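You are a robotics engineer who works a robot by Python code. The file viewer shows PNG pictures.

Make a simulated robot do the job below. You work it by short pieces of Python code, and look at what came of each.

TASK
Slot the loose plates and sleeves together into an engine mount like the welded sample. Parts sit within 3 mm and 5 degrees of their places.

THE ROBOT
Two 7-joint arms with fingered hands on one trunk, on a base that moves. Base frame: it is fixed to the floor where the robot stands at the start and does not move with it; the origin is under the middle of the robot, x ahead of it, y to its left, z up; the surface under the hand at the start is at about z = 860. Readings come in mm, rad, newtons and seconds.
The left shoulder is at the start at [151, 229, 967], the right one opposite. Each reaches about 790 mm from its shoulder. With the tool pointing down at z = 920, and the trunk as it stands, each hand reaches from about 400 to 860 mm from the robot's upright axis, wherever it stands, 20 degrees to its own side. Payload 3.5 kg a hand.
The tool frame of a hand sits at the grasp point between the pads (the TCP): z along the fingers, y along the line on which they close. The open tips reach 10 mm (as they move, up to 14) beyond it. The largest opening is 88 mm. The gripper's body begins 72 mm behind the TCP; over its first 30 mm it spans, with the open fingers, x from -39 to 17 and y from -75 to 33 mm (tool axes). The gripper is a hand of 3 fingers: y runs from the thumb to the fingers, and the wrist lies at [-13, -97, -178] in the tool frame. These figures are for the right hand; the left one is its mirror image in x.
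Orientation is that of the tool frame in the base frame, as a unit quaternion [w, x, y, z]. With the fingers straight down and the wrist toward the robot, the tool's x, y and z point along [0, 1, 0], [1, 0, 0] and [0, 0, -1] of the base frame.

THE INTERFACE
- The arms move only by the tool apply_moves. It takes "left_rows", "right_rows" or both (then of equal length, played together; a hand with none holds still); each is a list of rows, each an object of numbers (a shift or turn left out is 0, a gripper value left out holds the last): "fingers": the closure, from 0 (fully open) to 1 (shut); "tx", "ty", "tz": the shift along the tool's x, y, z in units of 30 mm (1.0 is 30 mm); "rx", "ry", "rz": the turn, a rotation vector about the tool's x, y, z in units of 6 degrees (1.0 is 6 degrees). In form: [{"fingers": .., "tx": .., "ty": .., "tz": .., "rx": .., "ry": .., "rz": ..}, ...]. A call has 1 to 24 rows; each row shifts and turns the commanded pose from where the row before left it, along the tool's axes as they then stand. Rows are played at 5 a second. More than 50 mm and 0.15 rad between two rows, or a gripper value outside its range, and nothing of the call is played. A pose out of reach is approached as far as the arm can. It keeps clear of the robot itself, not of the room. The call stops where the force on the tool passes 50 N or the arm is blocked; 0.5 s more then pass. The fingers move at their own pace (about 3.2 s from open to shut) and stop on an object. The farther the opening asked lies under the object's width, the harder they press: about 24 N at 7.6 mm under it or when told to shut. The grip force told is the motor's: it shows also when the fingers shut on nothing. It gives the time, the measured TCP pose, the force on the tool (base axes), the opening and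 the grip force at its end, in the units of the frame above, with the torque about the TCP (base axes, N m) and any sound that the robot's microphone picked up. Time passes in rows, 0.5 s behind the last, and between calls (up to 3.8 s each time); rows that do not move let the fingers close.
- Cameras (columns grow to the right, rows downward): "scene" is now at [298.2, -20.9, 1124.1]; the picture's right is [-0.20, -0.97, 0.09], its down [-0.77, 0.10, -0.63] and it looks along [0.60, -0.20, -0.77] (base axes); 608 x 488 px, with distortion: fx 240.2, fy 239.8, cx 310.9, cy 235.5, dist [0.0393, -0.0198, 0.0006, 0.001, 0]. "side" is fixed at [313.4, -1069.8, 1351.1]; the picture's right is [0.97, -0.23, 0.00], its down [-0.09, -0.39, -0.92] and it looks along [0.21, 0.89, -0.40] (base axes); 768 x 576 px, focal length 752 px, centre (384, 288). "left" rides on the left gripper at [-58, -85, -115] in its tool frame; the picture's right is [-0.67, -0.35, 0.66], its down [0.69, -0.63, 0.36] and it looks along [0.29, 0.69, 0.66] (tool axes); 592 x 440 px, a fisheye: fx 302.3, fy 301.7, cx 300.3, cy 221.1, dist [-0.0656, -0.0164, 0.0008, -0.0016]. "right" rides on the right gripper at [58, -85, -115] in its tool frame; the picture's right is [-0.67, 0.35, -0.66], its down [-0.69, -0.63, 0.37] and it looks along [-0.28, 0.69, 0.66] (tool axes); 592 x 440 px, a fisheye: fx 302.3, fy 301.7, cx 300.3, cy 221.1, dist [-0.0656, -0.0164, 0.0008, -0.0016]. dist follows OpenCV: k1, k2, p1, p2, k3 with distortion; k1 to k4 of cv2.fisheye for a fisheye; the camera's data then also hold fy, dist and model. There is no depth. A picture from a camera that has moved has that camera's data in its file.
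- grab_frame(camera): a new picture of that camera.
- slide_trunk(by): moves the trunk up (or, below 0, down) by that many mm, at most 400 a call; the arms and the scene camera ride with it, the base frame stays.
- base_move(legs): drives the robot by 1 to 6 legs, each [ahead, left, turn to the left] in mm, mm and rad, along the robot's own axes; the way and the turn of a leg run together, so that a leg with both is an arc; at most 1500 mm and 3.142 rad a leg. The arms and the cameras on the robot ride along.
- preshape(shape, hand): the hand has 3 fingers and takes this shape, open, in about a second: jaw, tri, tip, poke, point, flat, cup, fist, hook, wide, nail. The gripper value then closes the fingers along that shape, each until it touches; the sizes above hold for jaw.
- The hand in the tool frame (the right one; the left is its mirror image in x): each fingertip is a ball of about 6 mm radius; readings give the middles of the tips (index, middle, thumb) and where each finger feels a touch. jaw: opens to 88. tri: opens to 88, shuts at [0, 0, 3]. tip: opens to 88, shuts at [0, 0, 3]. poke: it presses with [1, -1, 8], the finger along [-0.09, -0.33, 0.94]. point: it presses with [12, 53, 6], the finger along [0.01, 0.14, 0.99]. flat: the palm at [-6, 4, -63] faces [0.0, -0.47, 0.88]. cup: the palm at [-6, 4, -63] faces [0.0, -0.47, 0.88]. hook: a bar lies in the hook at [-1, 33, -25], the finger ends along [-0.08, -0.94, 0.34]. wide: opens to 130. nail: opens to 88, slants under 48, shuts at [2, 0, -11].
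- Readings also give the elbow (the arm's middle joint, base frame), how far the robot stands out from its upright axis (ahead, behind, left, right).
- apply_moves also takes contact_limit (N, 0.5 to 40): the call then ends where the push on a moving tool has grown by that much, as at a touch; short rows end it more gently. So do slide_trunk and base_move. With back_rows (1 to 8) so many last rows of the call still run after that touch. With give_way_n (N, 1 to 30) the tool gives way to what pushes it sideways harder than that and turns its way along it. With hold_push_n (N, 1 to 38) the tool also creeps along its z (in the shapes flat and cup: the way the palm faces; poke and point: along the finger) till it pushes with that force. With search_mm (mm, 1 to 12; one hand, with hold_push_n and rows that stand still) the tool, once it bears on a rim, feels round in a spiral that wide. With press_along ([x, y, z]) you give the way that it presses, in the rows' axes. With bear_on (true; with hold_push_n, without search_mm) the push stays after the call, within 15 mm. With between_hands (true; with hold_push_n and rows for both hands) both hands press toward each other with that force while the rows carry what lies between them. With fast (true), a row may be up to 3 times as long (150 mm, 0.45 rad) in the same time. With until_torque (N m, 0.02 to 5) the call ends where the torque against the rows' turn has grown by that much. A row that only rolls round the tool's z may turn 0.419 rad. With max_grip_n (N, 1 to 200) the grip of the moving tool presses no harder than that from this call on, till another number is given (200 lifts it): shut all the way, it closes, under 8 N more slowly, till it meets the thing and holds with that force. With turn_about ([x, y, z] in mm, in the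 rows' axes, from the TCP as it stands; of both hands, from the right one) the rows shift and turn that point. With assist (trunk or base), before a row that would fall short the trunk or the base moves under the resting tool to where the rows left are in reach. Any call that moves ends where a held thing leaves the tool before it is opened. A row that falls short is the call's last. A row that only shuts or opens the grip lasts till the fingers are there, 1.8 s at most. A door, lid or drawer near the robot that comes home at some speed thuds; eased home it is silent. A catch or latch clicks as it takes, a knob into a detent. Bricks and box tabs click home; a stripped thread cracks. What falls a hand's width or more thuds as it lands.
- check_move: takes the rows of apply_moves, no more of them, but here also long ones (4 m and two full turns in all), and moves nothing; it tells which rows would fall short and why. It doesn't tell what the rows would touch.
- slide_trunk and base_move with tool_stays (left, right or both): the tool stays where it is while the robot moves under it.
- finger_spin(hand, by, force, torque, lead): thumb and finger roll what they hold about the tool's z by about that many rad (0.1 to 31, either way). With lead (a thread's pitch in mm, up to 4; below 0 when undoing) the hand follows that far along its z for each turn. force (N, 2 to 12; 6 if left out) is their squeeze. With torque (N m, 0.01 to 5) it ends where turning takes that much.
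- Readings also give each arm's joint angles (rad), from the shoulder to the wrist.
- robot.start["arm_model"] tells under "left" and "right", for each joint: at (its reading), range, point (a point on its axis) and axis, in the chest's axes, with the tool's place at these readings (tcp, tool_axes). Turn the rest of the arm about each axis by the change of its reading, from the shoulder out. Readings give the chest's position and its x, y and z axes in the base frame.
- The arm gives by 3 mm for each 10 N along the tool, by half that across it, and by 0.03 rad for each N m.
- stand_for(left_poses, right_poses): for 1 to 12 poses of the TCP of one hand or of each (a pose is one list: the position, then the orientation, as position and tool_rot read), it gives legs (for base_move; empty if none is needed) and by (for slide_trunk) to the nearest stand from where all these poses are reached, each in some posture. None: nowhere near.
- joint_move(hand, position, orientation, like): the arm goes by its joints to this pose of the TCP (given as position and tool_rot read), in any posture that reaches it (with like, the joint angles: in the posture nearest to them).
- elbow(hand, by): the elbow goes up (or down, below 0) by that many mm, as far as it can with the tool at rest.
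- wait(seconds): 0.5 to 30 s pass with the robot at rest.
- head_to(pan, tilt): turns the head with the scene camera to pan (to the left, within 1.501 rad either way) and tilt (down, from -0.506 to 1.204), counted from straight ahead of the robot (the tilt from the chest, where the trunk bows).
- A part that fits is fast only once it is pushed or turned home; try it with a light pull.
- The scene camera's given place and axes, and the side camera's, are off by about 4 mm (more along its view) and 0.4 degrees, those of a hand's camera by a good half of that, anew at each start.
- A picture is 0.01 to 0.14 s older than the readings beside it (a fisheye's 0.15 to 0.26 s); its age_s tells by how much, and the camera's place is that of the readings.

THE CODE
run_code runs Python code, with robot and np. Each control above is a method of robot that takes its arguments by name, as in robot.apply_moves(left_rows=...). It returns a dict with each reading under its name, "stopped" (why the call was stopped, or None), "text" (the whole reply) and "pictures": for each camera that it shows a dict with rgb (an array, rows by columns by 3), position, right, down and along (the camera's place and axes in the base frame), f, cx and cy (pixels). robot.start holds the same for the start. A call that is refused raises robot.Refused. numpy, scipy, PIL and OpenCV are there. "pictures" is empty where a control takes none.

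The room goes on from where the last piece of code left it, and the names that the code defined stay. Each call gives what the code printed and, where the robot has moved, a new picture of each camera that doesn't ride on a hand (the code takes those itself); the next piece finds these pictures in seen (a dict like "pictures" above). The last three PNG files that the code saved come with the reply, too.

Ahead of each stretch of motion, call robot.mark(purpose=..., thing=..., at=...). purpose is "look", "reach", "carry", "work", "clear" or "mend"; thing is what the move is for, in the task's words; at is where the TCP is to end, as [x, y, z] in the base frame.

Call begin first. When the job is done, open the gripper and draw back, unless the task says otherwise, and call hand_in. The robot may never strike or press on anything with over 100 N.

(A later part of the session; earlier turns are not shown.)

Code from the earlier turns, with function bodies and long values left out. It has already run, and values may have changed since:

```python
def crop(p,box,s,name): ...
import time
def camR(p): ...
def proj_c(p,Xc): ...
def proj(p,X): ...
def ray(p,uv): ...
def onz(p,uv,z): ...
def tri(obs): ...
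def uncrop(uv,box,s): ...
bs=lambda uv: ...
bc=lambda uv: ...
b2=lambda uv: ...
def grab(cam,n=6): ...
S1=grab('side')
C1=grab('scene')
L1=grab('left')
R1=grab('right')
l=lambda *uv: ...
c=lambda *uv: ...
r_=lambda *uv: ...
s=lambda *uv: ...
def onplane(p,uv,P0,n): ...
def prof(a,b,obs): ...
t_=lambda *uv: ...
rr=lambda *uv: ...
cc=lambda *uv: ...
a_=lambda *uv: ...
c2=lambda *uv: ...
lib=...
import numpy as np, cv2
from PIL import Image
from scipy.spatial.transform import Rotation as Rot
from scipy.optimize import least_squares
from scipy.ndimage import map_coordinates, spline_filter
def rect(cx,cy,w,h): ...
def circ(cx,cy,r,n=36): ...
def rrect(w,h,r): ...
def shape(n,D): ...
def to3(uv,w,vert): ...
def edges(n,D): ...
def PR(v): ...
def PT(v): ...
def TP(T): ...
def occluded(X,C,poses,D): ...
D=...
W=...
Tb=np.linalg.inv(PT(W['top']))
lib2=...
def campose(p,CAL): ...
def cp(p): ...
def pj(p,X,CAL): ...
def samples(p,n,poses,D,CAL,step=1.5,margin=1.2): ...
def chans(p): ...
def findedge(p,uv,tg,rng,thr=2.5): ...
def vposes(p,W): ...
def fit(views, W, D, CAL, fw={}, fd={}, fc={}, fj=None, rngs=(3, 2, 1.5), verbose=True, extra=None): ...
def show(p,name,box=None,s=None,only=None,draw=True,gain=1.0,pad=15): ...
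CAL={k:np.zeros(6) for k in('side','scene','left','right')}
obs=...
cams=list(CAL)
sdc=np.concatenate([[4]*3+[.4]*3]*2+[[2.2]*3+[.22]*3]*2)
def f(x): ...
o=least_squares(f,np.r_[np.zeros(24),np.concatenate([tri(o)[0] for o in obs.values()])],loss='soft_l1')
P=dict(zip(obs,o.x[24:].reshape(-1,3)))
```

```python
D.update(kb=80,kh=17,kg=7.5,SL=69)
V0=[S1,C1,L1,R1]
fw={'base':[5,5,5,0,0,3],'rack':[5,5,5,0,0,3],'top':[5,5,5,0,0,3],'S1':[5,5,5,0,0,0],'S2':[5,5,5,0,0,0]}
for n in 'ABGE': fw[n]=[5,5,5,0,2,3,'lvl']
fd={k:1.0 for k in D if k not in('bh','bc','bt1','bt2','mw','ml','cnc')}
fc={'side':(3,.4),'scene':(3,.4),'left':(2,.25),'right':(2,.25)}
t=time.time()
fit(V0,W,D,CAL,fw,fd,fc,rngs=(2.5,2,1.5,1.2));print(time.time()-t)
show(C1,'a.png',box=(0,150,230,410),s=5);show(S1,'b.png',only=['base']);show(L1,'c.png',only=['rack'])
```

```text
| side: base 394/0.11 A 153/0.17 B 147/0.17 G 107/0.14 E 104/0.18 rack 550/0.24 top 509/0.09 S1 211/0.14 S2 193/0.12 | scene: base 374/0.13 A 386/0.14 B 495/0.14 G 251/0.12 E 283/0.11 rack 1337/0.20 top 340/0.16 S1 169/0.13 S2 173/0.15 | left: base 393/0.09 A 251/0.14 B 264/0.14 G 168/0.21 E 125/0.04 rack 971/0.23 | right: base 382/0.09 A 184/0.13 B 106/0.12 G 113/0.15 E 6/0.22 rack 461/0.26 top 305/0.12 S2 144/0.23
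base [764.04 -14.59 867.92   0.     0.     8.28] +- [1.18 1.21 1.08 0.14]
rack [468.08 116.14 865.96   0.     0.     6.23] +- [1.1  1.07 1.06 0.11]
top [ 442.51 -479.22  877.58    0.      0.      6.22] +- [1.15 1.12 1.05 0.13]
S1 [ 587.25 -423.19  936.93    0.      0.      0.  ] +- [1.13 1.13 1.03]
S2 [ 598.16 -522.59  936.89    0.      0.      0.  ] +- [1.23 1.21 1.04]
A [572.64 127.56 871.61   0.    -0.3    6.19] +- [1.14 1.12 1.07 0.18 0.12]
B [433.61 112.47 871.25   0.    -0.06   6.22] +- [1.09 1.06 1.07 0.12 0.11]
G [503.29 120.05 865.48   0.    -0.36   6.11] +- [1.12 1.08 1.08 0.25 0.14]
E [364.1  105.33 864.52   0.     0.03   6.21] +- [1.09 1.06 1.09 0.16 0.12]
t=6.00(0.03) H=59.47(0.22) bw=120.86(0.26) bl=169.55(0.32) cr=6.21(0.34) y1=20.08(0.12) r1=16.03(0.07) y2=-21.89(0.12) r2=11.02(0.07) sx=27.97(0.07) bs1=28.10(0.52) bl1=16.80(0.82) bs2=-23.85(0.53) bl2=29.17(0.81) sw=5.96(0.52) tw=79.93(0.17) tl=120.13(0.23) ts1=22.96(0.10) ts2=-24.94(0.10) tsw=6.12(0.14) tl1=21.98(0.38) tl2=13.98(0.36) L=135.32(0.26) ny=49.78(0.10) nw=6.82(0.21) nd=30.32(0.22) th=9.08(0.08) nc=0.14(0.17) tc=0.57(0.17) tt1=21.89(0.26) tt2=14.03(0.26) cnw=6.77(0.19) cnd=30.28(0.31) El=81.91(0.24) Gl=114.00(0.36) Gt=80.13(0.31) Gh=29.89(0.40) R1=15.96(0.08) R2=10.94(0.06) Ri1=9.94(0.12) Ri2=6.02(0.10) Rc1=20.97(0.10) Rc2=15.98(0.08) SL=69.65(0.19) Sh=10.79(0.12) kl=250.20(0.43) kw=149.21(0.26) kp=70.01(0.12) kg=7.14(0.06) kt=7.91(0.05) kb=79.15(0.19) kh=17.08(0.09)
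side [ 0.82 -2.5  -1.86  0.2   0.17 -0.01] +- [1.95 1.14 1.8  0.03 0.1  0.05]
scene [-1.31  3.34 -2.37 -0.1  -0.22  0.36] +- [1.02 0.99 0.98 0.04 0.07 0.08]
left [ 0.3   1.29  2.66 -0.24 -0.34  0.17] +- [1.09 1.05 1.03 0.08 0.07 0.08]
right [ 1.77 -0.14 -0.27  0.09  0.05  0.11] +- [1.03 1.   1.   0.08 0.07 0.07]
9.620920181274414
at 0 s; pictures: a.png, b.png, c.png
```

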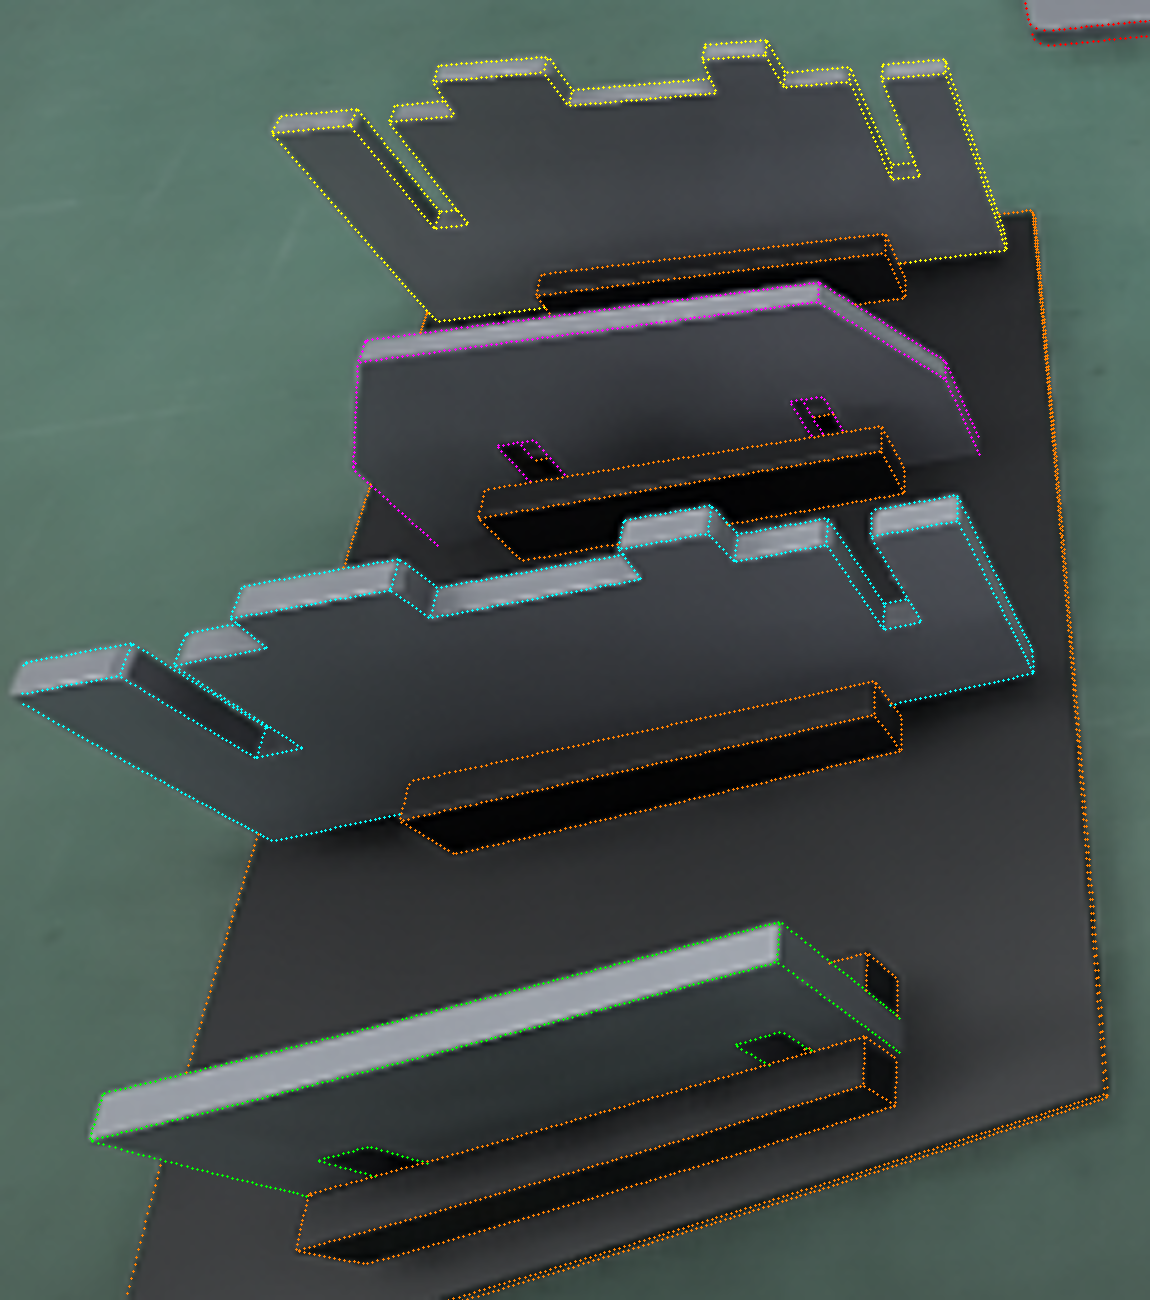

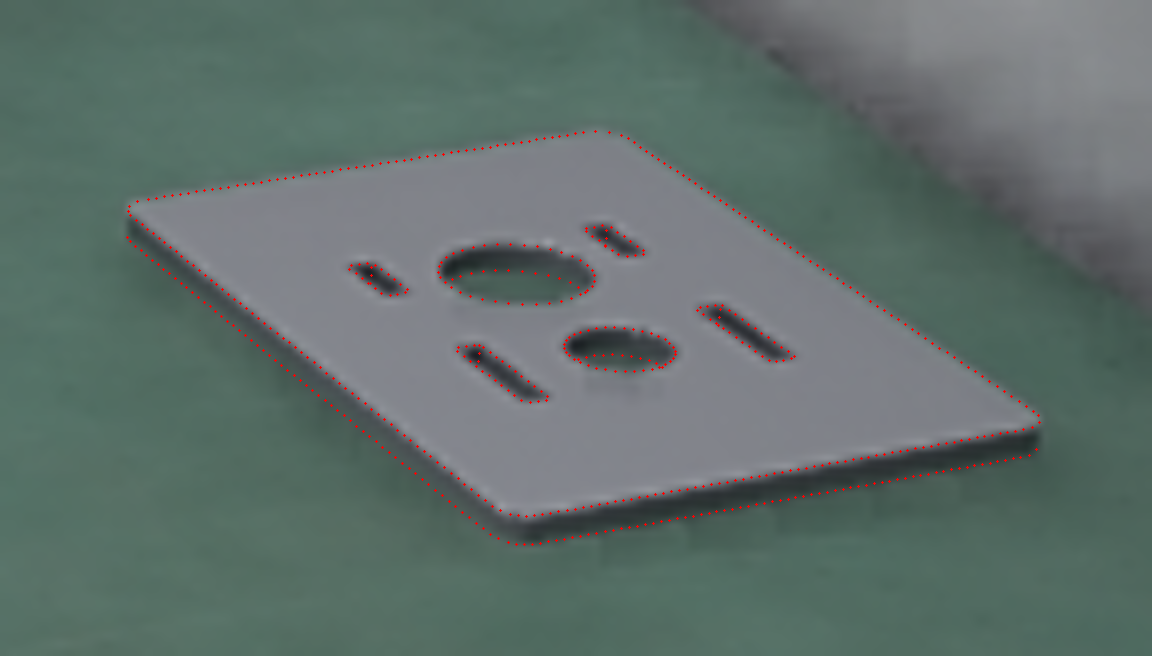

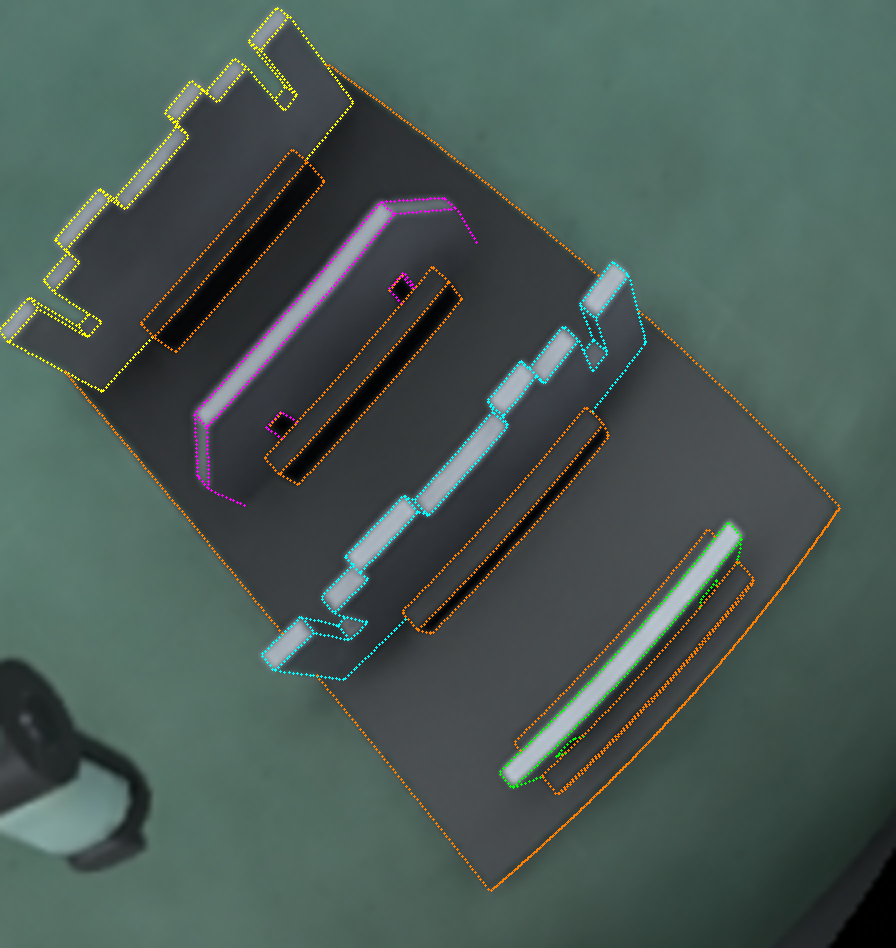

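```python
lib3=r'''
ST={k:v for k,v in robot.start.items() if k not in('pictures','arm_model')}
def upd(r):
    ST.update({k:v for k,v in r.items() if k!='pictures'});return r
def q2R(q): return Rot.from_quat([q[1],q[2],q[3],q[0]]).as_matrix()
def R2q(R): q=Rot.from_matrix(R).as_quat();return [q[3],q[0],q[1],q[2]]
RD=np.array([[0,1,0],[1,0,0],[0,0,-1.]])
def tool(h):
    T=np.eye(4);T[:3,:3]=q2R(ST[h+'_tool_rot']);T[:3,3]=ST[h+'_position'];return T
def down(p,yaw):
    T=np.eye(4);T[:3,:3]=Rot.from_euler('z',yaw,degrees=True).as_matrix()@RD;T[:3,3]=p;return T
def desc(T): return np.r_[T[:3,3],Rot.from_matrix(T[:3,:3]@RD.T).as_euler('xyz',degrees=True)]
def sh(T,d): T=T.copy();T[:3,3]+=d;return T
def rows_of(Ts,fs=None):
    o=[]
    for i,(a,b) in enumerate(zip(Ts[:-1],Ts[1:])):
        d=np.linalg.inv(a)@b;t=d[:3,3]/30;r=np.degrees(Rot.from_matrix(d[:3,:3]).as_rotvec())/6
        w=dict(zip(('tx','ty','tz','rx','ry','rz'),map(float,np.r_[t,r])))
        if fs is not None and fs[i] is not None: w['fingers']=float(fs[i])
        o.append(w)
    return o
def path(Ts,v=32,w=0.11,blend=25,acc=2.5,nmin=2):
    # smooth path through waypoints; v mm/row, w rad/row
    R0=Ts[0][:3,:3];k=v/w
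    X=np.array([np.r_[T[:3,3],k*Rot.from_matrix(T[:3,:3]@R0.T).as_rotvec()] for T in Ts])
    nrm=lambda d:np.maximum(np.linalg.norm(d[...,:3],axis=-1),np.linalg.norm(d[...,3:],axis=-1))
    pts=[X[0]]
    for i in range(1,len(X)-1):
        a=X[i-1]-X[i];b=X[i+1]-X[i];a=a*min(.5,blend/(nrm(a)+1e-9));b=b*min(.5,blend/(nrm(b)+1e-9))
        for t in np.linspace(0,1,12): pts.append(X[i]+a*(1-t)**2+b*t**2)
    pts=np.array(pts+[X[-1]]);s=np.r_[0,np.cumsum(nrm(np.diff(pts,axis=0))+1e-9)]
    n=nmin
    while True:
        i=np.arange(n);vv=np.minimum(1,np.minimum(i+.7,n-i-.4)/acc)
        if vv.sum()*v>=s[-1]:break
        n+=1
    ss=np.r_[0,np.cumsum(vv)]/vv.sum()*s[-1];Y=np.array([np.interp(ss,s,pts[:,j]) for j in range(6)]).T
    o=[]
    for y in Y:
        T=np.eye(4);T[:3,3]=y[:3];T[:3,:3]=Rot.from_rotvec(y[3:]/k).as_matrix()@R0;o.append(T)
    return o
CMD={h:tool(h) for h in('left','right')}
def rep(h,r):
    print('t',r.get('time_s'),'stop',r['stopped'],'| tool',desc(tool(h)),'cmd',desc(CMD[h]),'| F',r.get(h+'_wrist_force'),'M',r.get(h+'_ft_torque'),'gap',r.get(h+'_finger_gap'),'grip',r.get(h+'_grip_force'))
def go(h,way,f=None,tail=0,pk={},**kw):
    Ts=path([CMD[h]]+list(way),**pk);Ts+=[Ts[-1]]*tail;n=len(Ts)-1
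    rows=rows_of(Ts,None if f is None else (f(n) if callable(f) else [f]*n))
    assert n<=24,n
    r=upd(robot.apply_moves(**{h+'_rows':rows},**kw));CMD[h]=Ts[-1] if r['stopped'] is None else tool(h)
    rep(h,r);return r
def chk(h,way):
    print(robot.check_move(**{h+'_rows':rows_of([CMD[h]]+list(way))})['text'])
def pq(T): return [float(x) for x in list(T[:3,3])+R2q(T[:3,:3])]
def mark(p,thing,T): robot.mark(purpose=p,thing=thing,at=[round(float(x),1) for x in T[:3,3]])
def loc(k,p): return (PT(W[k])@np.r_[p,1])[:3]
'''
exec(lib3)
yb=W['base'][5]
Lp={n:down(loc(n,[0,0,46]),6.2) for n in 'ABGE'}
Lp.update(pA=down(loc('base',[28,0,46]),yb),pA2=down(loc('base',[28,0,110]),yb),pG=down(loc('base',[0,50,46]),yb-90),pG2=down(loc('base',[0,50,140]),yb-90),pE=down(loc('base',[0,-50,46]),yb-90),pE2=down(loc('base',[0,-50,140]),yb-90))
for k,T in Lp.items(): print(k,desc(T),end=' ');chk('left',[sh(T,[0,0,40]),T])
Rp=dict(top=down(loc('top',[0,0,6]),6.2),S1=down(loc('S1',[0,0,8]),0),S2=down(loc('S2',[0,0,8]),0),pT=down(loc('base',[0,0,66]),yb),pS=down(loc('base',[0,20,160]),yb),pS2=down(loc('base',[0,20,160]),60))
for k,T in Rp.items(): print(k,desc(T),end=' ');chk('right',[sh(T,[0,0,40]),T])
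print(onz(cp(C1),[[100,113],[250,108],[350,105],[480,100]],862))
print(onz(cp(C1),[[330,468],[600,342]],862))
```

```text
A [572.4  127.53 917.61   0.     0.     6.2 ] every row is in reach
left fingertips at the last pose, as now bent (base frame): [[621.0, 128.0, 917.0], [620.0, 142.0, 916.0], [522.0, 122.0, 918.0]]
B [433.56 112.46 917.25   0.     0.     6.2 ] left hand would fall short: row 1, 2 (row 1: the arm would meet the robot's body; short by 78.0 mm and 0.052 rad; another posture of the arm reaches the last pose; with assist the robot looks for a place from which the rows are in reach)
left fingertips at the last pose, as now bent (base frame): [[482.0, 113.0, 917.0], [481.0, 127.0, 916.0], [383.0, 107.0, 918.0]]
G [503.01 120.02 911.48   0.     0.     6.2 ] every row is in reach
left fingertips at the last pose, as now bent (base frame): [[551.0, 121.0, 911.0], [551.0, 135.0, 910.0], [452.0, 115.0, 912.0]]
E [364.12 105.33 910.52   0.     0.     6.2 ] left hand would fall short: row 1, 2 (row 1: the arm would meet the robot's body; short by 125.0 mm and 0.07 rad; the last pose is in reach with the trunk moved by 200.0 mm; with assist the robot looks for a place from which the rows are in reach)
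left fingertips at the last pose, as now bent (base frame): [[412.0, 106.0, 910.0], [412.0, 120.0, 909.0], [314.0, 100.0, 911.0]]
pA [791.75 -10.56 913.92   0.     0.     8.28] left hand would fall short: row 1, 2 (row 1: the arm is stretched; short by 30.0 mm and 0.017 rad; no clear posture reaches the last pose from here; it does with the base 100.0 mm ahead and 0.0 to the left; it does with the tool turned by [0.07, -0.524, 0.0] rad about the base axes; with assist the robot looks for a place from which the rows are in reach)
left fingertips at the last pose, as now bent (base frame): [[840.0, -8.0, 913.0], [839.0, 6.0, 912.0], [742.0, -17.0, 914.0]]
pA2 [791.75 -10.56 977.92   0.     0.     8.28] left hand would fall short: row 1, 2 (row 1: the arm is stretched; short by 55.0 mm and 0.017 rad; no clear posture reaches the last pose from here; it does with the base 100.0 mm ahead and 0.0 to the left; it does with the tool turned by [0.07, -0.524, 0.0] rad about the base axes; with assist the robot looks for a place from which the rows are in reach)
left fingertips at the last pose, as now bent (base frame): [[840.0, -8.0, 977.0], [839.0, 6.0, 976.0], [742.0, -17.0, 978.0]]
pG [756.84  34.89 913.92   0.     0.   -81.72] left hand would fall short: row 1, 2 (row 1: the arm is stretched; short by 38.0 mm and 0.14 rad; no clear posture reaches the last pose from here; it does with the base 100.0 mm ahead and 0.0 to the left; it does with the tool turned by [0.07, -0.524, 0.0] rad about the base axes; with assist the robot looks for a place from which the rows are in reach)
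left fingertips at the last pose, as now bent (base frame): [[758.0, -14.0, 913.0], [772.0, -13.0, 912.0], [749.0, 85.0, 914.0]]
pG2 [ 756.84   34.89 1007.92    0.      0.    -81.72] left hand would fall short: row 1, 2 (row 1: the arm is stretched; short by 64.0 mm and 0.244 rad; no clear posture reaches the last pose from here; it does with the base 200.0 mm ahead and 0.0 to the left; with assist the robot looks for a place from which the rows are in reach)
left fingertips at the last pose, as now bent (base frame): [[758.0, -14.0, 1007.0], [772.0, -13.0, 1006.0], [749.0, 85.0, 1008.0]]
pE [771.24 -64.07 913.92   0.     0.   -81.72] left hand would fall short: row 1, 2 (row 1: the arm is stretched; short by 74.0 mm and 0.244 rad; no clear posture reaches the last pose from here; it does with the base 200.0 mm ahead and 0.0 to the left; with assist the robot looks for a place from which the rows are in reach)
left fingertips at the last pose, as now bent (base frame): [[773.0, -113.0, 913.0], [787.0, -112.0, 912.0], [763.0, -14.0, 914.0]]
pE2 [ 771.24  -64.07 1007.92    0.      0.    -81.72] left hand would fall short: row 1, 2 (row 1: the arm is stretched; short by 100.0 mm and 0.332 rad; no clear posture reaches the last pose from here; it does with the base 200.0 mm ahead and 0.0 to the left; with assist the robot looks for a place from which the rows are in reach)
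left fingertips at the last pose, as now bent (base frame): [[773.0, -113.0, 1007.0], [787.0, -112.0, 1006.0], [764.0, -14.0, 1008.0]]
top [ 442.51 -479.22  883.58    0.      0.      6.2 ] right hand would fall short: row 1, 2 (row 1: joint 1, 7 at its end (1 is at the shoulder); short by 251.0 mm and 0.087 rad; another posture of the arm reaches the last pose; with assist the robot looks for a place from which the rows are in reach)
right fingertips at the last pose, as now bent (base frame): [[490.0, -468.0, 884.0], [493.0, -482.0, 883.0], [393.0, -484.0, 885.0]]
S1 [ 587.25 -423.19  944.93    0.      0.      0.  ] right hand would fall short: row 1, 2 (row 1: joint 1, 7 at its end (1 is at the shoulder); short by 177.0 mm and 0.0 rad; another posture of the arm reaches the last pose; with assist the robot looks for a place from which the rows are in reach)
right fingertips at the last pose, as now bent (base frame): [[636.0, -417.0, 946.0], [637.0, -431.0, 945.0], [537.0, -422.0, 947.0]]
S2 [ 598.16 -522.59  944.89    0.      0.      0.  ] right hand would fall short: row 1, 2 (row 1: joint 1, 7 at its end (1 is at the shoulder); short by 329.0 mm and 0.0 rad; another posture of the arm reaches the last pose; with assist the robot looks for a place from which the rows are in reach)
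right fingertips at the last pose, as now bent (base frame): [[647.0, -517.0, 946.0], [648.0, -531.0, 945.0], [548.0, -522.0, 947.0]]
pT [764.04 -14.59 933.92   0.     0.     8.28] right hand would fall short: row 1 (row 1: joint 7 at its end (1 is at the shoulder); short by 6.0 mm and 0.0 rad; another posture of the arm reaches the last pose; with assist the robot looks for a place from which the rows are in reach)
right fingertips at the last pose, as now bent (base frame): [[812.0, -2.0, 935.0], [815.0, -15.0, 934.0], [714.0, -21.0, 936.0]]
pS [ 761.16    5.2  1027.92    0.      0.      8.28] right hand would fall short: row 1, 2 (row 1: joint 7 at its end (1 is at the shoulder); short by 80.0 mm and 0.035 rad; no clear posture reaches the last pose from here; it does with the base 100.0 mm ahead and 0.0 to the left; it does with the tool turned by [0.419, -0.314, 0.0] rad about the base axes; with assist the robot looks for a place from which the rows are in reach)
right fingertips at the last pose, as now bent (base frame): [[809.0, 18.0, 1029.0], [812.0, 4.0, 1028.0], [711.0, -1.0, 1030.0]]
pS2 [ 761.16    5.2  1027.92    0.      0.     60.  ] right hand would fall short: row 1, 2 (row 1: joint 1, 7 at its end (1 is at the shoulder); short by 264.0 mm and 0.716 rad; no clear posture reaches the last pose from here; it does with the base 200.0 mm ahead and 0.0 to the left; it does with the tool turned by [0.14, -0.506, 0.0] rad about the base axes; with assist the robot looks for a place from which the rows are in reach)
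right fingertips at the last pose, as now bent (base frame): [[781.0, 51.0, 1029.0], [794.0, 45.0, 1028.0], [736.0, -37.0, 1030.0]]
[[ 857.98  266.8   862.  ]
 [ 890.96  -23.76  862.  ]
 [ 914.58 -277.53  862.  ]
 [ 954.6  -705.84  862.  ]]
[[ 266.54  -54.99  862.  ]
 [ 302.27 -389.91  862.  ]]
at 0 s; pictures: scene, side
```

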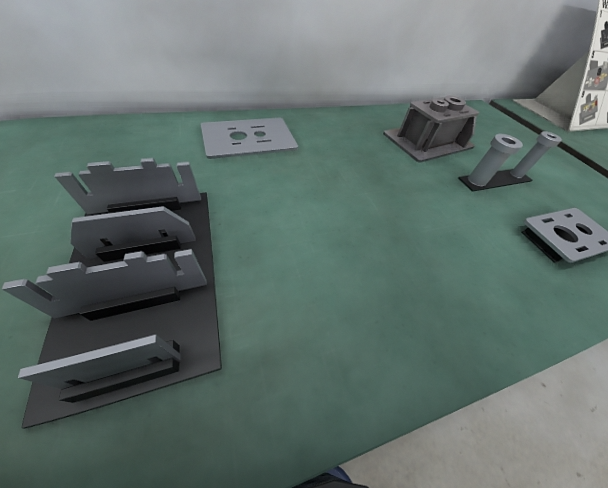

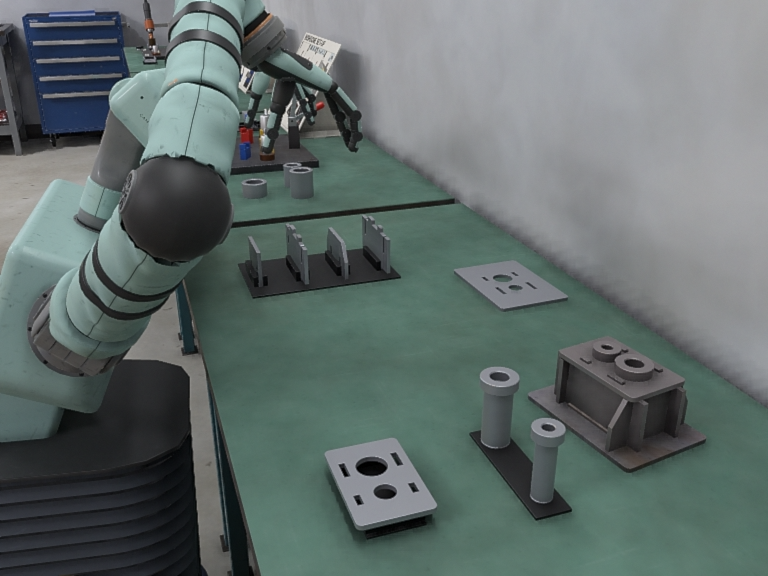

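```python
im=(np.clip(S1['f32']/255,0,1)**0.55*255).astype(np.uint8)
crop(im,(0,170,320,576),3,'a.png')
im=(np.clip(R1['f32']/255,0,1)**0.55*255).astype(np.uint8)
crop(im,(0,290,200,440),5,'b.png')
im=(np.clip(C1['f32']/255,0,1)**0.55*255).astype(np.uint8)
crop(im,(250,400,450,488),5,'c.png')
sf=lambda **k:robot.stand_for(**k)['text']
print(sf(left_poses=[pq(T) for T in Lp.values()]))
print(sf(left_poses=[pq(Lp[k]) for k in('A','B','pA','pA2')]))
print(sf(left_poses=[pq(Lp[k]) for k in('G','pG','pG2')]))
print(sf(left_poses=[pq(Lp[k]) for k in('E','pE','pE2')]))
print(sf(right_poses=[pq(Rp[k]) for k in('top','S1','S2','pT','pS')]))
print(sf(left_poses=[pq(Lp[k]) for k in('pA','pA2')]))
print(robot.start['text'])
```

```text
legs: [[150.0, -300.0, 0.0], [0.0, 0.0, -0.524]]
by: 100.0
legs: [[150.0, -375.0, 0.0]]
by: 100.0
legs: [[150.0, -300.0, 0.0], [0.0, 0.0, -0.524]]
by: 100.0
legs: [[150.0, -300.0, 0.0], [0.0, 0.0, -0.524]]
by: 100.0
legs: [[150.0, 75.0, 0.0]]
by: 100.0
legs: [[150.0, -150.0, 0.0]]
by: 100.0
time_s: 0.0
left_position: [423.0, 152.1, 1111.5]
left_tool_rot: [0.001, 0.708, 0.707, 0.0]
left_wrist_force: [-0.9, 0.0, 0.0]
left_ft_torque: [-0.06, 0.0, -0.01]
left_finger_gap: 87.5
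left_grip_force: 0.0
left_shape: jaw
left_fingertips: [[-4.3, 49.2, 2.6], [9.8, 50.7, 2.3], [-0.3, -49.7, 1.5]]
left_joint angles: [2.836, 1.36, -1.269, 1.97, 2.773, -2.313, 2.119]
left_elbow: [286.4, 415.4, 1162.4]
right_position: [425.6, -192.5, 1149.0]
right_tool_rot: [-0.001, 0.707, 0.707, -0.001]
right_wrist_force: [-0.8, -0.8, -0.1]
right_ft_torque: [0.0, 0.01, 0.0]
right_finger_gap: 87.6
right_grip_force: 0.0
right_shape: jaw
right_fingertips: [[6.1, 48.9, 2.1], [-8.8, 49.8, 3.0], [0.0, -49.3, 1.5]]
right_joint angles: [2.868, 1.408, -1.255, 1.833, -2.197, 2.484, -3.011]
right_elbow: [273.0, -426.9, 1157.9]
trunk travel left (down, up): [-52.0, 402.0]
robot x, y, heading: [0.7, -0.8, 0.003]
stands out: [490.0, 247.0, 483.0, 498.0]
chest position: [97.5, 0.1, 950.0]
chest axes: [[0.9102, 0.0, -0.4141], [0.0, 1.0, 0.0001], [0.4141, -0.0001, 0.9102]]
head pan, tilt: [-0.227, 0.471]
at 0 s; pictures: scene, side, a.png, b.png, c.png
```

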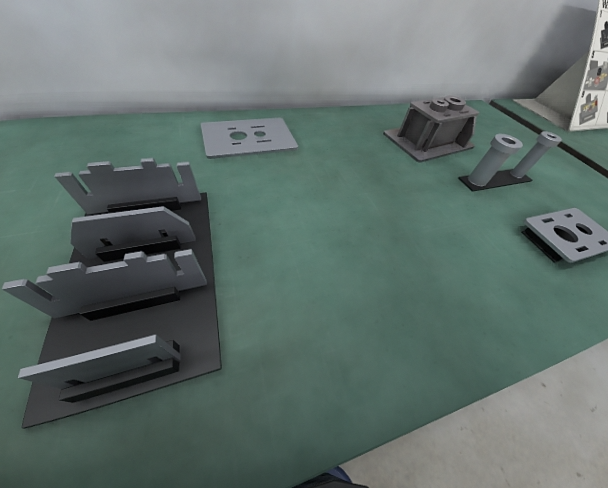

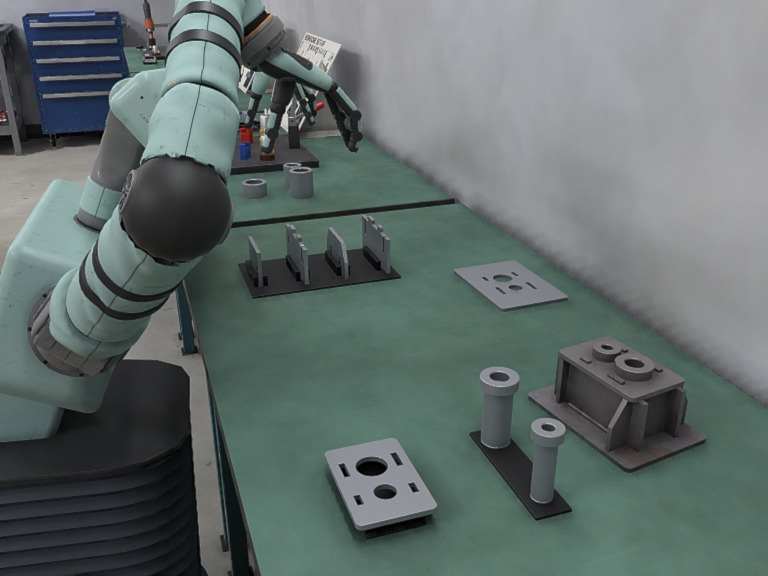

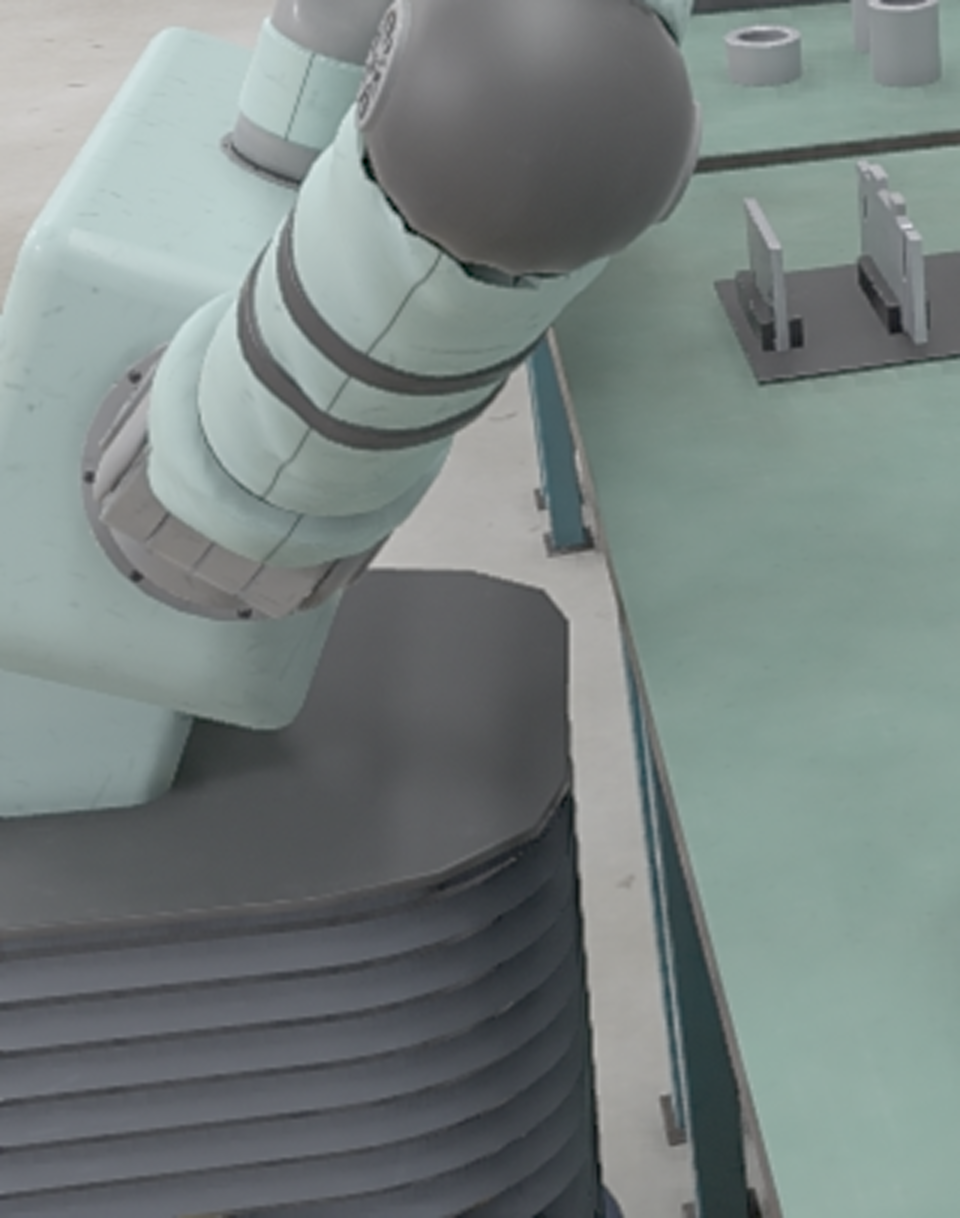

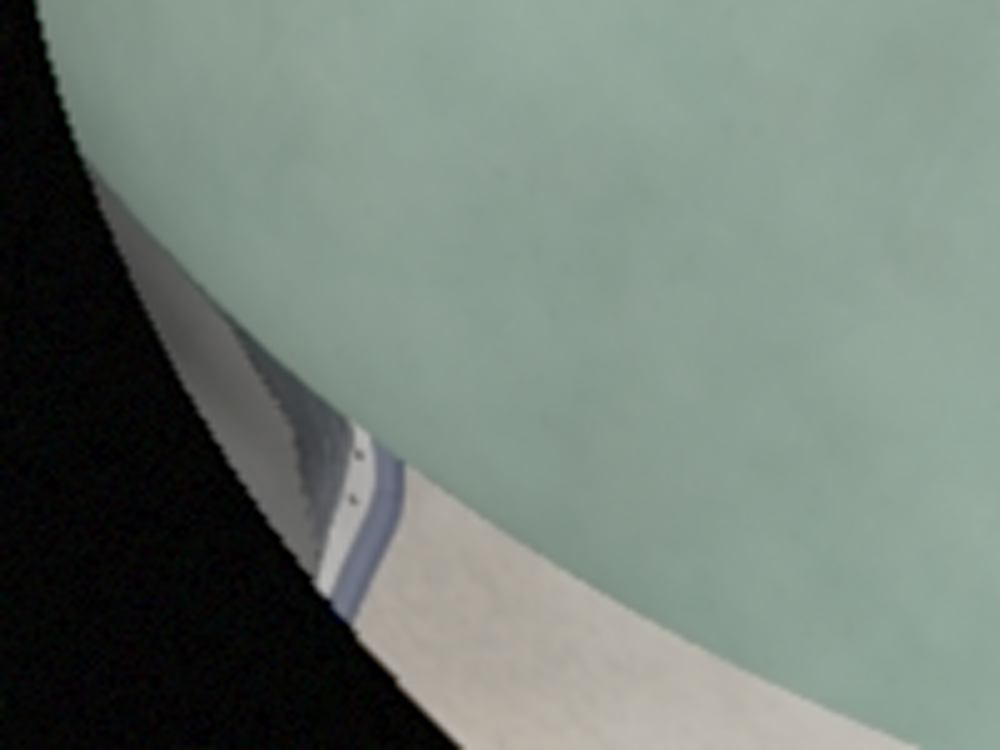

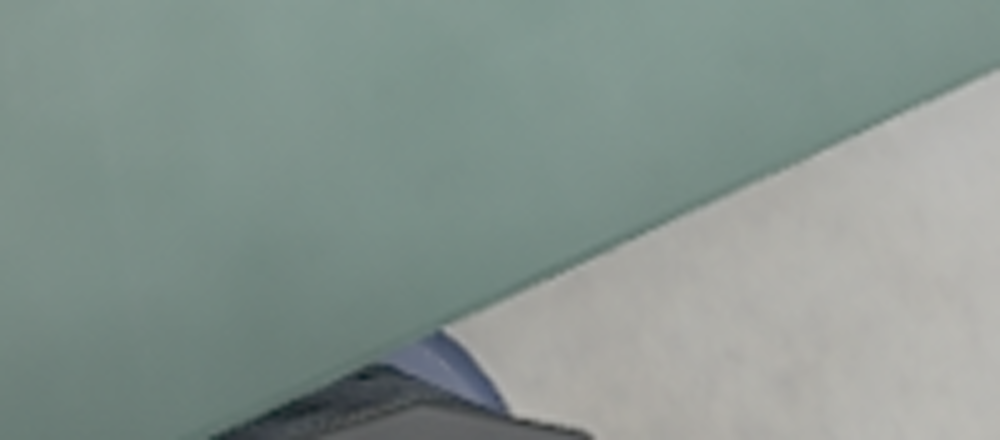

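```python
pp=[uncrop(u,(0,170),3) for u in[(570,622),(570,785),(545,591),(530,832),(472,572),(440,874),(10,932)]]
for z in(660,680,700,720): print(z,onz(cp(S1),pp,z)[:,:2].round().tolist())
print('chest',onplane(cp(S1),[uncrop(u,(0,170),3) for u in[(292,728),(342,590),(35,228),(172,795)]],np.array([0,-140,0.]),np.array([0,1.,0])))
def BT(x,y,th):
    T=np.eye(4);T[:3,:3]=Rot.from_euler('z',th).as_matrix();T[:2,3]=x,y;return T
def chkb(h,b,way):
    M=BT(*ST['robot x, y, heading'])@np.linalg.inv(BT(*b))
    return robot.check_move(**{h+'_rows':rows_of([CMD[h]]+[M@T for T in way])})['text'].split('\n')[0]
up=lambda T,z:sh(T,[0,0,z])
Lp['pB']=down(loc('base',[-28,0,46]),yb)
seq1=[up(Lp['A'],50),Lp['A'],up(Lp['A'],35),up(Lp['pA'],25),Lp['pA'],up(Lp['pA'],50),up(Lp['B'],50),Lp['B'],up(Lp['B'],80),up(Lp['pB'],70),Lp['pB']]
t=time.time()
for b in[(15,-150,0.1),(25,-230,0.1),(30,-300,0.1),(25,-230,0),(25,-230,-.2),(60,-230,0),(60,-300,0),(100,-300,0)]:
    print(b,chkb('left',b,seq1)[:260])
print(time.time()-t)
```

```text
660 [[234.0, 159.0], [235.0, -16.0], [219.0, 201.0], [216.0, -55.0], [174.0, 236.0], [172.0, -81.0], [-28.0, -82.0]]
680 [[237.0, 124.0], [238.0, -47.0], [222.0, 165.0], [218.0, -84.0], [178.0, 199.0], [176.0, -110.0], [-18.0, -110.0]]
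700 [[239.0, 88.0], [240.0, -77.0], [224.0, 128.0], [221.0, -113.0], [182.0, 161.0], [180.0, -138.0], [-8.0, -139.0]]
720 [[241.0, 53.0], [242.0, -107.0], [227.0, 91.0], [224.0, -143.0], [186.0, 123.0], [185.0, -167.0], [2.0, -167.0]]
chest [[ 127.39 -140.    790.44]
 [ 158.35 -140.    857.85]
 [  65.36 -140.   1036.6 ]
 [  71.83 -140.    762.95]]
(15, -150, 0.1) every row is in reach
(25, -230, 0.1) every row is in reach
(30, -300, 0.1) every row is in reach
(25, -230, 0) every row is in reach
(25, -230, -0.2) left hand would fall short: row 8 (row 8: joint 1, 2, 4 at its end (1 is at the shoulder); short by 16.0 mm and 0.0 rad; another posture of the arm reaches the last pose; with assist the robot looks for a place from which the rows are in reach)
(60, -230, 0) left hand would fall short: row 8 (row 8: joint 2, 4 at its end (1 is at the shoulder); short by 20.0 mm and 0.0 rad; another posture of the arm reaches the last pose; with assist the robot looks for a place from which the rows are in reach)
(60, -300, 0) every row is in reach
(100, -300, 0) left hand would fall short: row 8 (row 8: joint 1, 2 at its end (1 is at the shoulder); short by 24.0 mm and 0.0 rad; another posture of the arm reaches the last pose; with assist the robot looks for a place from which the rows are in reach)
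3.2465150356292725
at 0 s; pictures: scene, side
```

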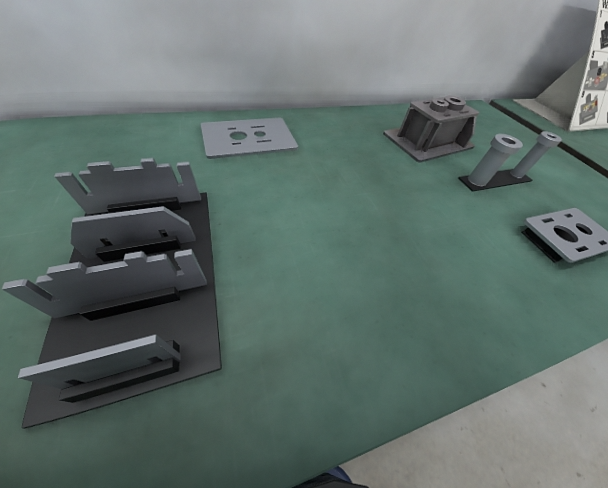

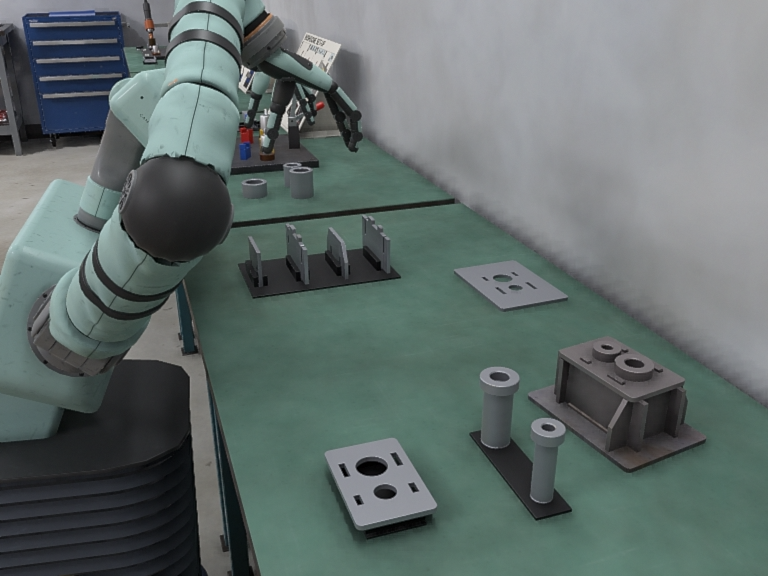

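```python
def tilt(T,a,ax='y'):
    T=T.copy();T[:3,:3]=T[:3,:3]@Rot.from_euler(ax,a,degrees=True).as_matrix();return T
def seqX(n,a,sgn=-1):
    g=tilt(Lp[n],a);p=tilt(down(loc('base',[0,50 if n=='G' else -50,46]),yb+90*sgn),a)
    return [up(g,50),g,up(g,85),up(p,80),p,up(p,50)]
t=time.time()
for b in[(25,-230,0.1),(35,-320,0.1),(25,-230,0),(35,-320,0),(45,-400,0),(35,-320,-.2),(45,-400,-.2),(60,-300,0),(70,-380,0),(90,-380,0)]:
    for a in(0,15,30):
        print(b,a,[chkb('left',b,seqX(n,a)).replace('left hand would fall short: ','').split('; no clear')[0].split('; anot')[0][:100] for n in 'GE'])
print(time.time()-t)
```

```text
(25, -230, 0.1) 0 ['row 4, 5, 6 (row 4: the arm is stretched; short by 44.0 mm and 0.244 rad', 'row 2, 3, 4, 5, 6 (row 2: joint 2, 4 at its end (1 is at the shoulder); short by 48.0 mm and 0.0 rad']
(25, -230, 0.1) 15 ['row 4 (row 4: the arm is stretched; short by 8.0 mm and 0.035 rad', 'row 2, 4, 5, 6 (row 2: joint 4 at its end (1 is at the shoulder); short by 45.0 mm and 0.0 rad; the ']
(25, -230, 0.1) 30 ['every row is in reach', 'row 1, 2, 3 (row 1: joint 4, 5 at its end (1 is at the shoulder); short by 43.0 mm and 0.105 rad']
(35, -320, 0.1) 0 ['row 4, 5, 6 (row 4: the arm is stretched; short by 55.0 mm and 0.314 rad', 'row 4, 5, 6 (row 4: joint 5 at its end (1 is at the shoulder); short by 51.0 mm and 0.175 rad']
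(35, -320, 0.1) 15 ['row 4, 5, 6 (row 4: the arm is stretched; short by 20.0 mm and 0.105 rad', 'row 2, 4 (row 2: joint 2, 4 at its end (1 is at the shoulder); short by 32.0 mm and 0.0 rad; the las']
(35, -320, 0.1) 30 ['every row is in reach', 'row 1, 2, 3 (row 1: joint 2, 4 at its end (1 is at the shoulder); short by 23.0 mm and 0.035 rad']
(25, -230, 0) 0 ['row 4, 5, 6 (row 4: the arm is stretched; short by 29.0 mm and 0.157 rad', 'row 1, 2, 3, 4, 5, 6 (row 1: joint 2, 4 at its end (1 is at the shoulder); short by 18.0 mm and 0.0 ']
(25, -230, 0) 15 ['every row is in reach', 'row 1, 2, 3, 4, 5, 6 (row 1: joint 4 at its end (1 is at the shoulder); short by 37.0 mm and 0.035 r']
(25, -230, 0) 30 ['every row is in reach', 'row 1, 2, 3, 4 (row 1: joint 1, 5 at its end (1 is at the shoulder); short by 123.0 mm and 0.262 rad']
(35, -320, 0) 0 ['row 4, 5, 6 (row 4: joint 5 at its end (1 is at the shoulder); short by 44.0 mm and 0.244 rad', 'row 2, 4, 5, 6 (row 2: joint 1, 2 at its end (1 is at the shoulder); short by 45.0 mm and 0.0 rad']
(35, -320, 0) 15 ['row 4 (row 4: joint 5 at its end (1 is at the shoulder); short by 8.0 mm and 0.035 rad', 'row 2 (row 2: joint 2, 4 at its end (1 is at the shoulder); short by 38.0 mm and 0.0 rad']
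(35, -320, 0) 30 ['every row is in reach', 'row 1, 2, 3 (row 1: joint 1, 5 at its end (1 is at the shoulder); short by 184.0 mm and 0.314 rad']
(45, -400, 0) 0 ['row 4, 5, 6 (row 4: joint 5 at its end (1 is at the shoulder); short by 69.0 mm and 0.384 rad', 'row 1, 2, 3, 4, 5, 6 (row 1: joint 1, 2 at its end (1 is at the shoulder); short by 27.0 mm and 0.0 ']
(45, -400, 0) 15 ['row 4, 5, 6 (row 4: joint 5 at its end (1 is at the shoulder); short by 31.0 mm and 0.175 rad', 'row 1, 2, 3, 4 (row 1: joint 1, 2 at its end (1 is at the shoulder); short by 14.0 mm and 0.017 rad']
(45, -400, 0) 30 ['every row is in reach', 'row 1, 2, 3 (row 1: joint 1, 5 at its end (1 is at the shoulder); short by 247.0 mm and 0.332 rad']
(35, -320, -0.2) 0 ['row 2, 4, 5, 6 (row 2: joint 2 at its end (1 is at the shoulder); short by 27.0 mm and 0.0 rad', 'row 1, 2, 3, 4 (row 1: joint 1, 5 at its end (1 is at the shoulder); short by 308.0 mm and 0.244 rad']
(35, -320, -0.2) 15 ['every row is in reach', 'row 1, 2, 3, 4 (row 1: joint 1, 5 at its end (1 is at the shoulder); short by 329.0 mm and 0.332 rad']
(35, -320, -0.2) 30 ['every row is in reach', 'row 1, 2, 3, 4 (row 1: joint 1, 5 at its end (1 is at the shoulder); short by 340.0 mm and 0.506 rad']
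(45, -400, -0.2) 0 ['row 2, 4, 5, 6 (row 2: joint 2 at its end (1 is at the shoulder); short by 41.0 mm and 0.0 rad', 'row 1, 2, 3, 4, 5, 6 (row 1: joint 1, 5 at its end (1 is at the shoulder); short by 389.0 mm and 0.2']
(45, -400, -0.2) 15 ['row 2, 4, 5, 6 (row 2: joint 2 at its end (1 is at the shoulder); short by 41.0 mm and 0.0 rad', 'row 1, 2, 3, 4 (row 1: joint 1, 5 at its end (1 is at the shoulder); short by 403.0 mm and 0.349 rad']
(45, -400, -0.2) 30 ['row 2 (row 2: joint 2 at its end (1 is at the shoulder); short by 41.0 mm and 0.0 rad', 'row 1, 2, 3, 4 (row 1: joint 1, 5 at its end (1 is at the shoulder); short by 415.0 mm and 0.524 rad']
(60, -300, 0) 0 ['row 4, 5, 6 (row 4: joint 5 at its end (1 is at the shoulder); short by 21.0 mm and 0.105 rad', 'row 1, 2, 3, 4 (row 1: joint 2, 5 at its end (1 is at the shoulder); short by 4.0 mm and 0.0 rad']
(60, -300, 0) 15 ['every row is in reach', 'row 1, 2, 3 (row 1: joint 1, 5 at its end (1 is at the shoulder); short by 180.0 mm and 0.157 rad']
(60, -300, 0) 30 ['every row is in reach', 'row 1, 2, 3, 4 (row 1: joint 1, 5 at its end (1 is at the shoulder); short by 218.0 mm and 0.367 rad']
(70, -380, 0) 0 ['row 4, 5, 6 (row 4: joint 5 at its end (1 is at the shoulder); short by 43.0 mm and 0.227 rad', 'row 1, 2, 3, 4, 5, 6 (row 1: joint 2, 5 at its end (1 is at the shoulder); short by 46.0 mm and 0.01']
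(70, -380, 0) 15 ['row 4 (row 4: joint 5 at its end (1 is at the shoulder); short by 5.0 mm and 0.017 rad', 'row 1, 2, 3 (row 1: joint 1, 5 at its end (1 is at the shoulder); short by 252.0 mm and 0.192 rad']
(70, -380, 0) 30 ['every row is in reach', 'row 1, 2, 3 (row 1: joint 1, 5 at its end (1 is at the shoulder); short by 281.0 mm and 0.384 rad']
(90, -380, 0) 0 ['row 4, 5, 6 (row 4: joint 5 at its end (1 is at the shoulder); short by 29.0 mm and 0.157 rad', 'row 1, 2, 3, 4 (row 1: joint 1, 5 at its end (1 is at the shoulder); short by 245.0 mm and 0.07 rad']
(90, -380, 0) 15 ['every row is in reach', 'row 1, 2, 3 (row 1: joint 1, 5 at its end (1 is at the shoulder); short by 283.0 mm and 0.209 rad']
(90, -380, 0) 30 ['every row is in reach', 'row 1, 2, 3, 4 (row 1: joint 1, 5 at its end (1 is at the shoulder); short by 303.0 mm and 0.419 rad']
29.021830558776855
at 0 s; pictures: scene, side
```

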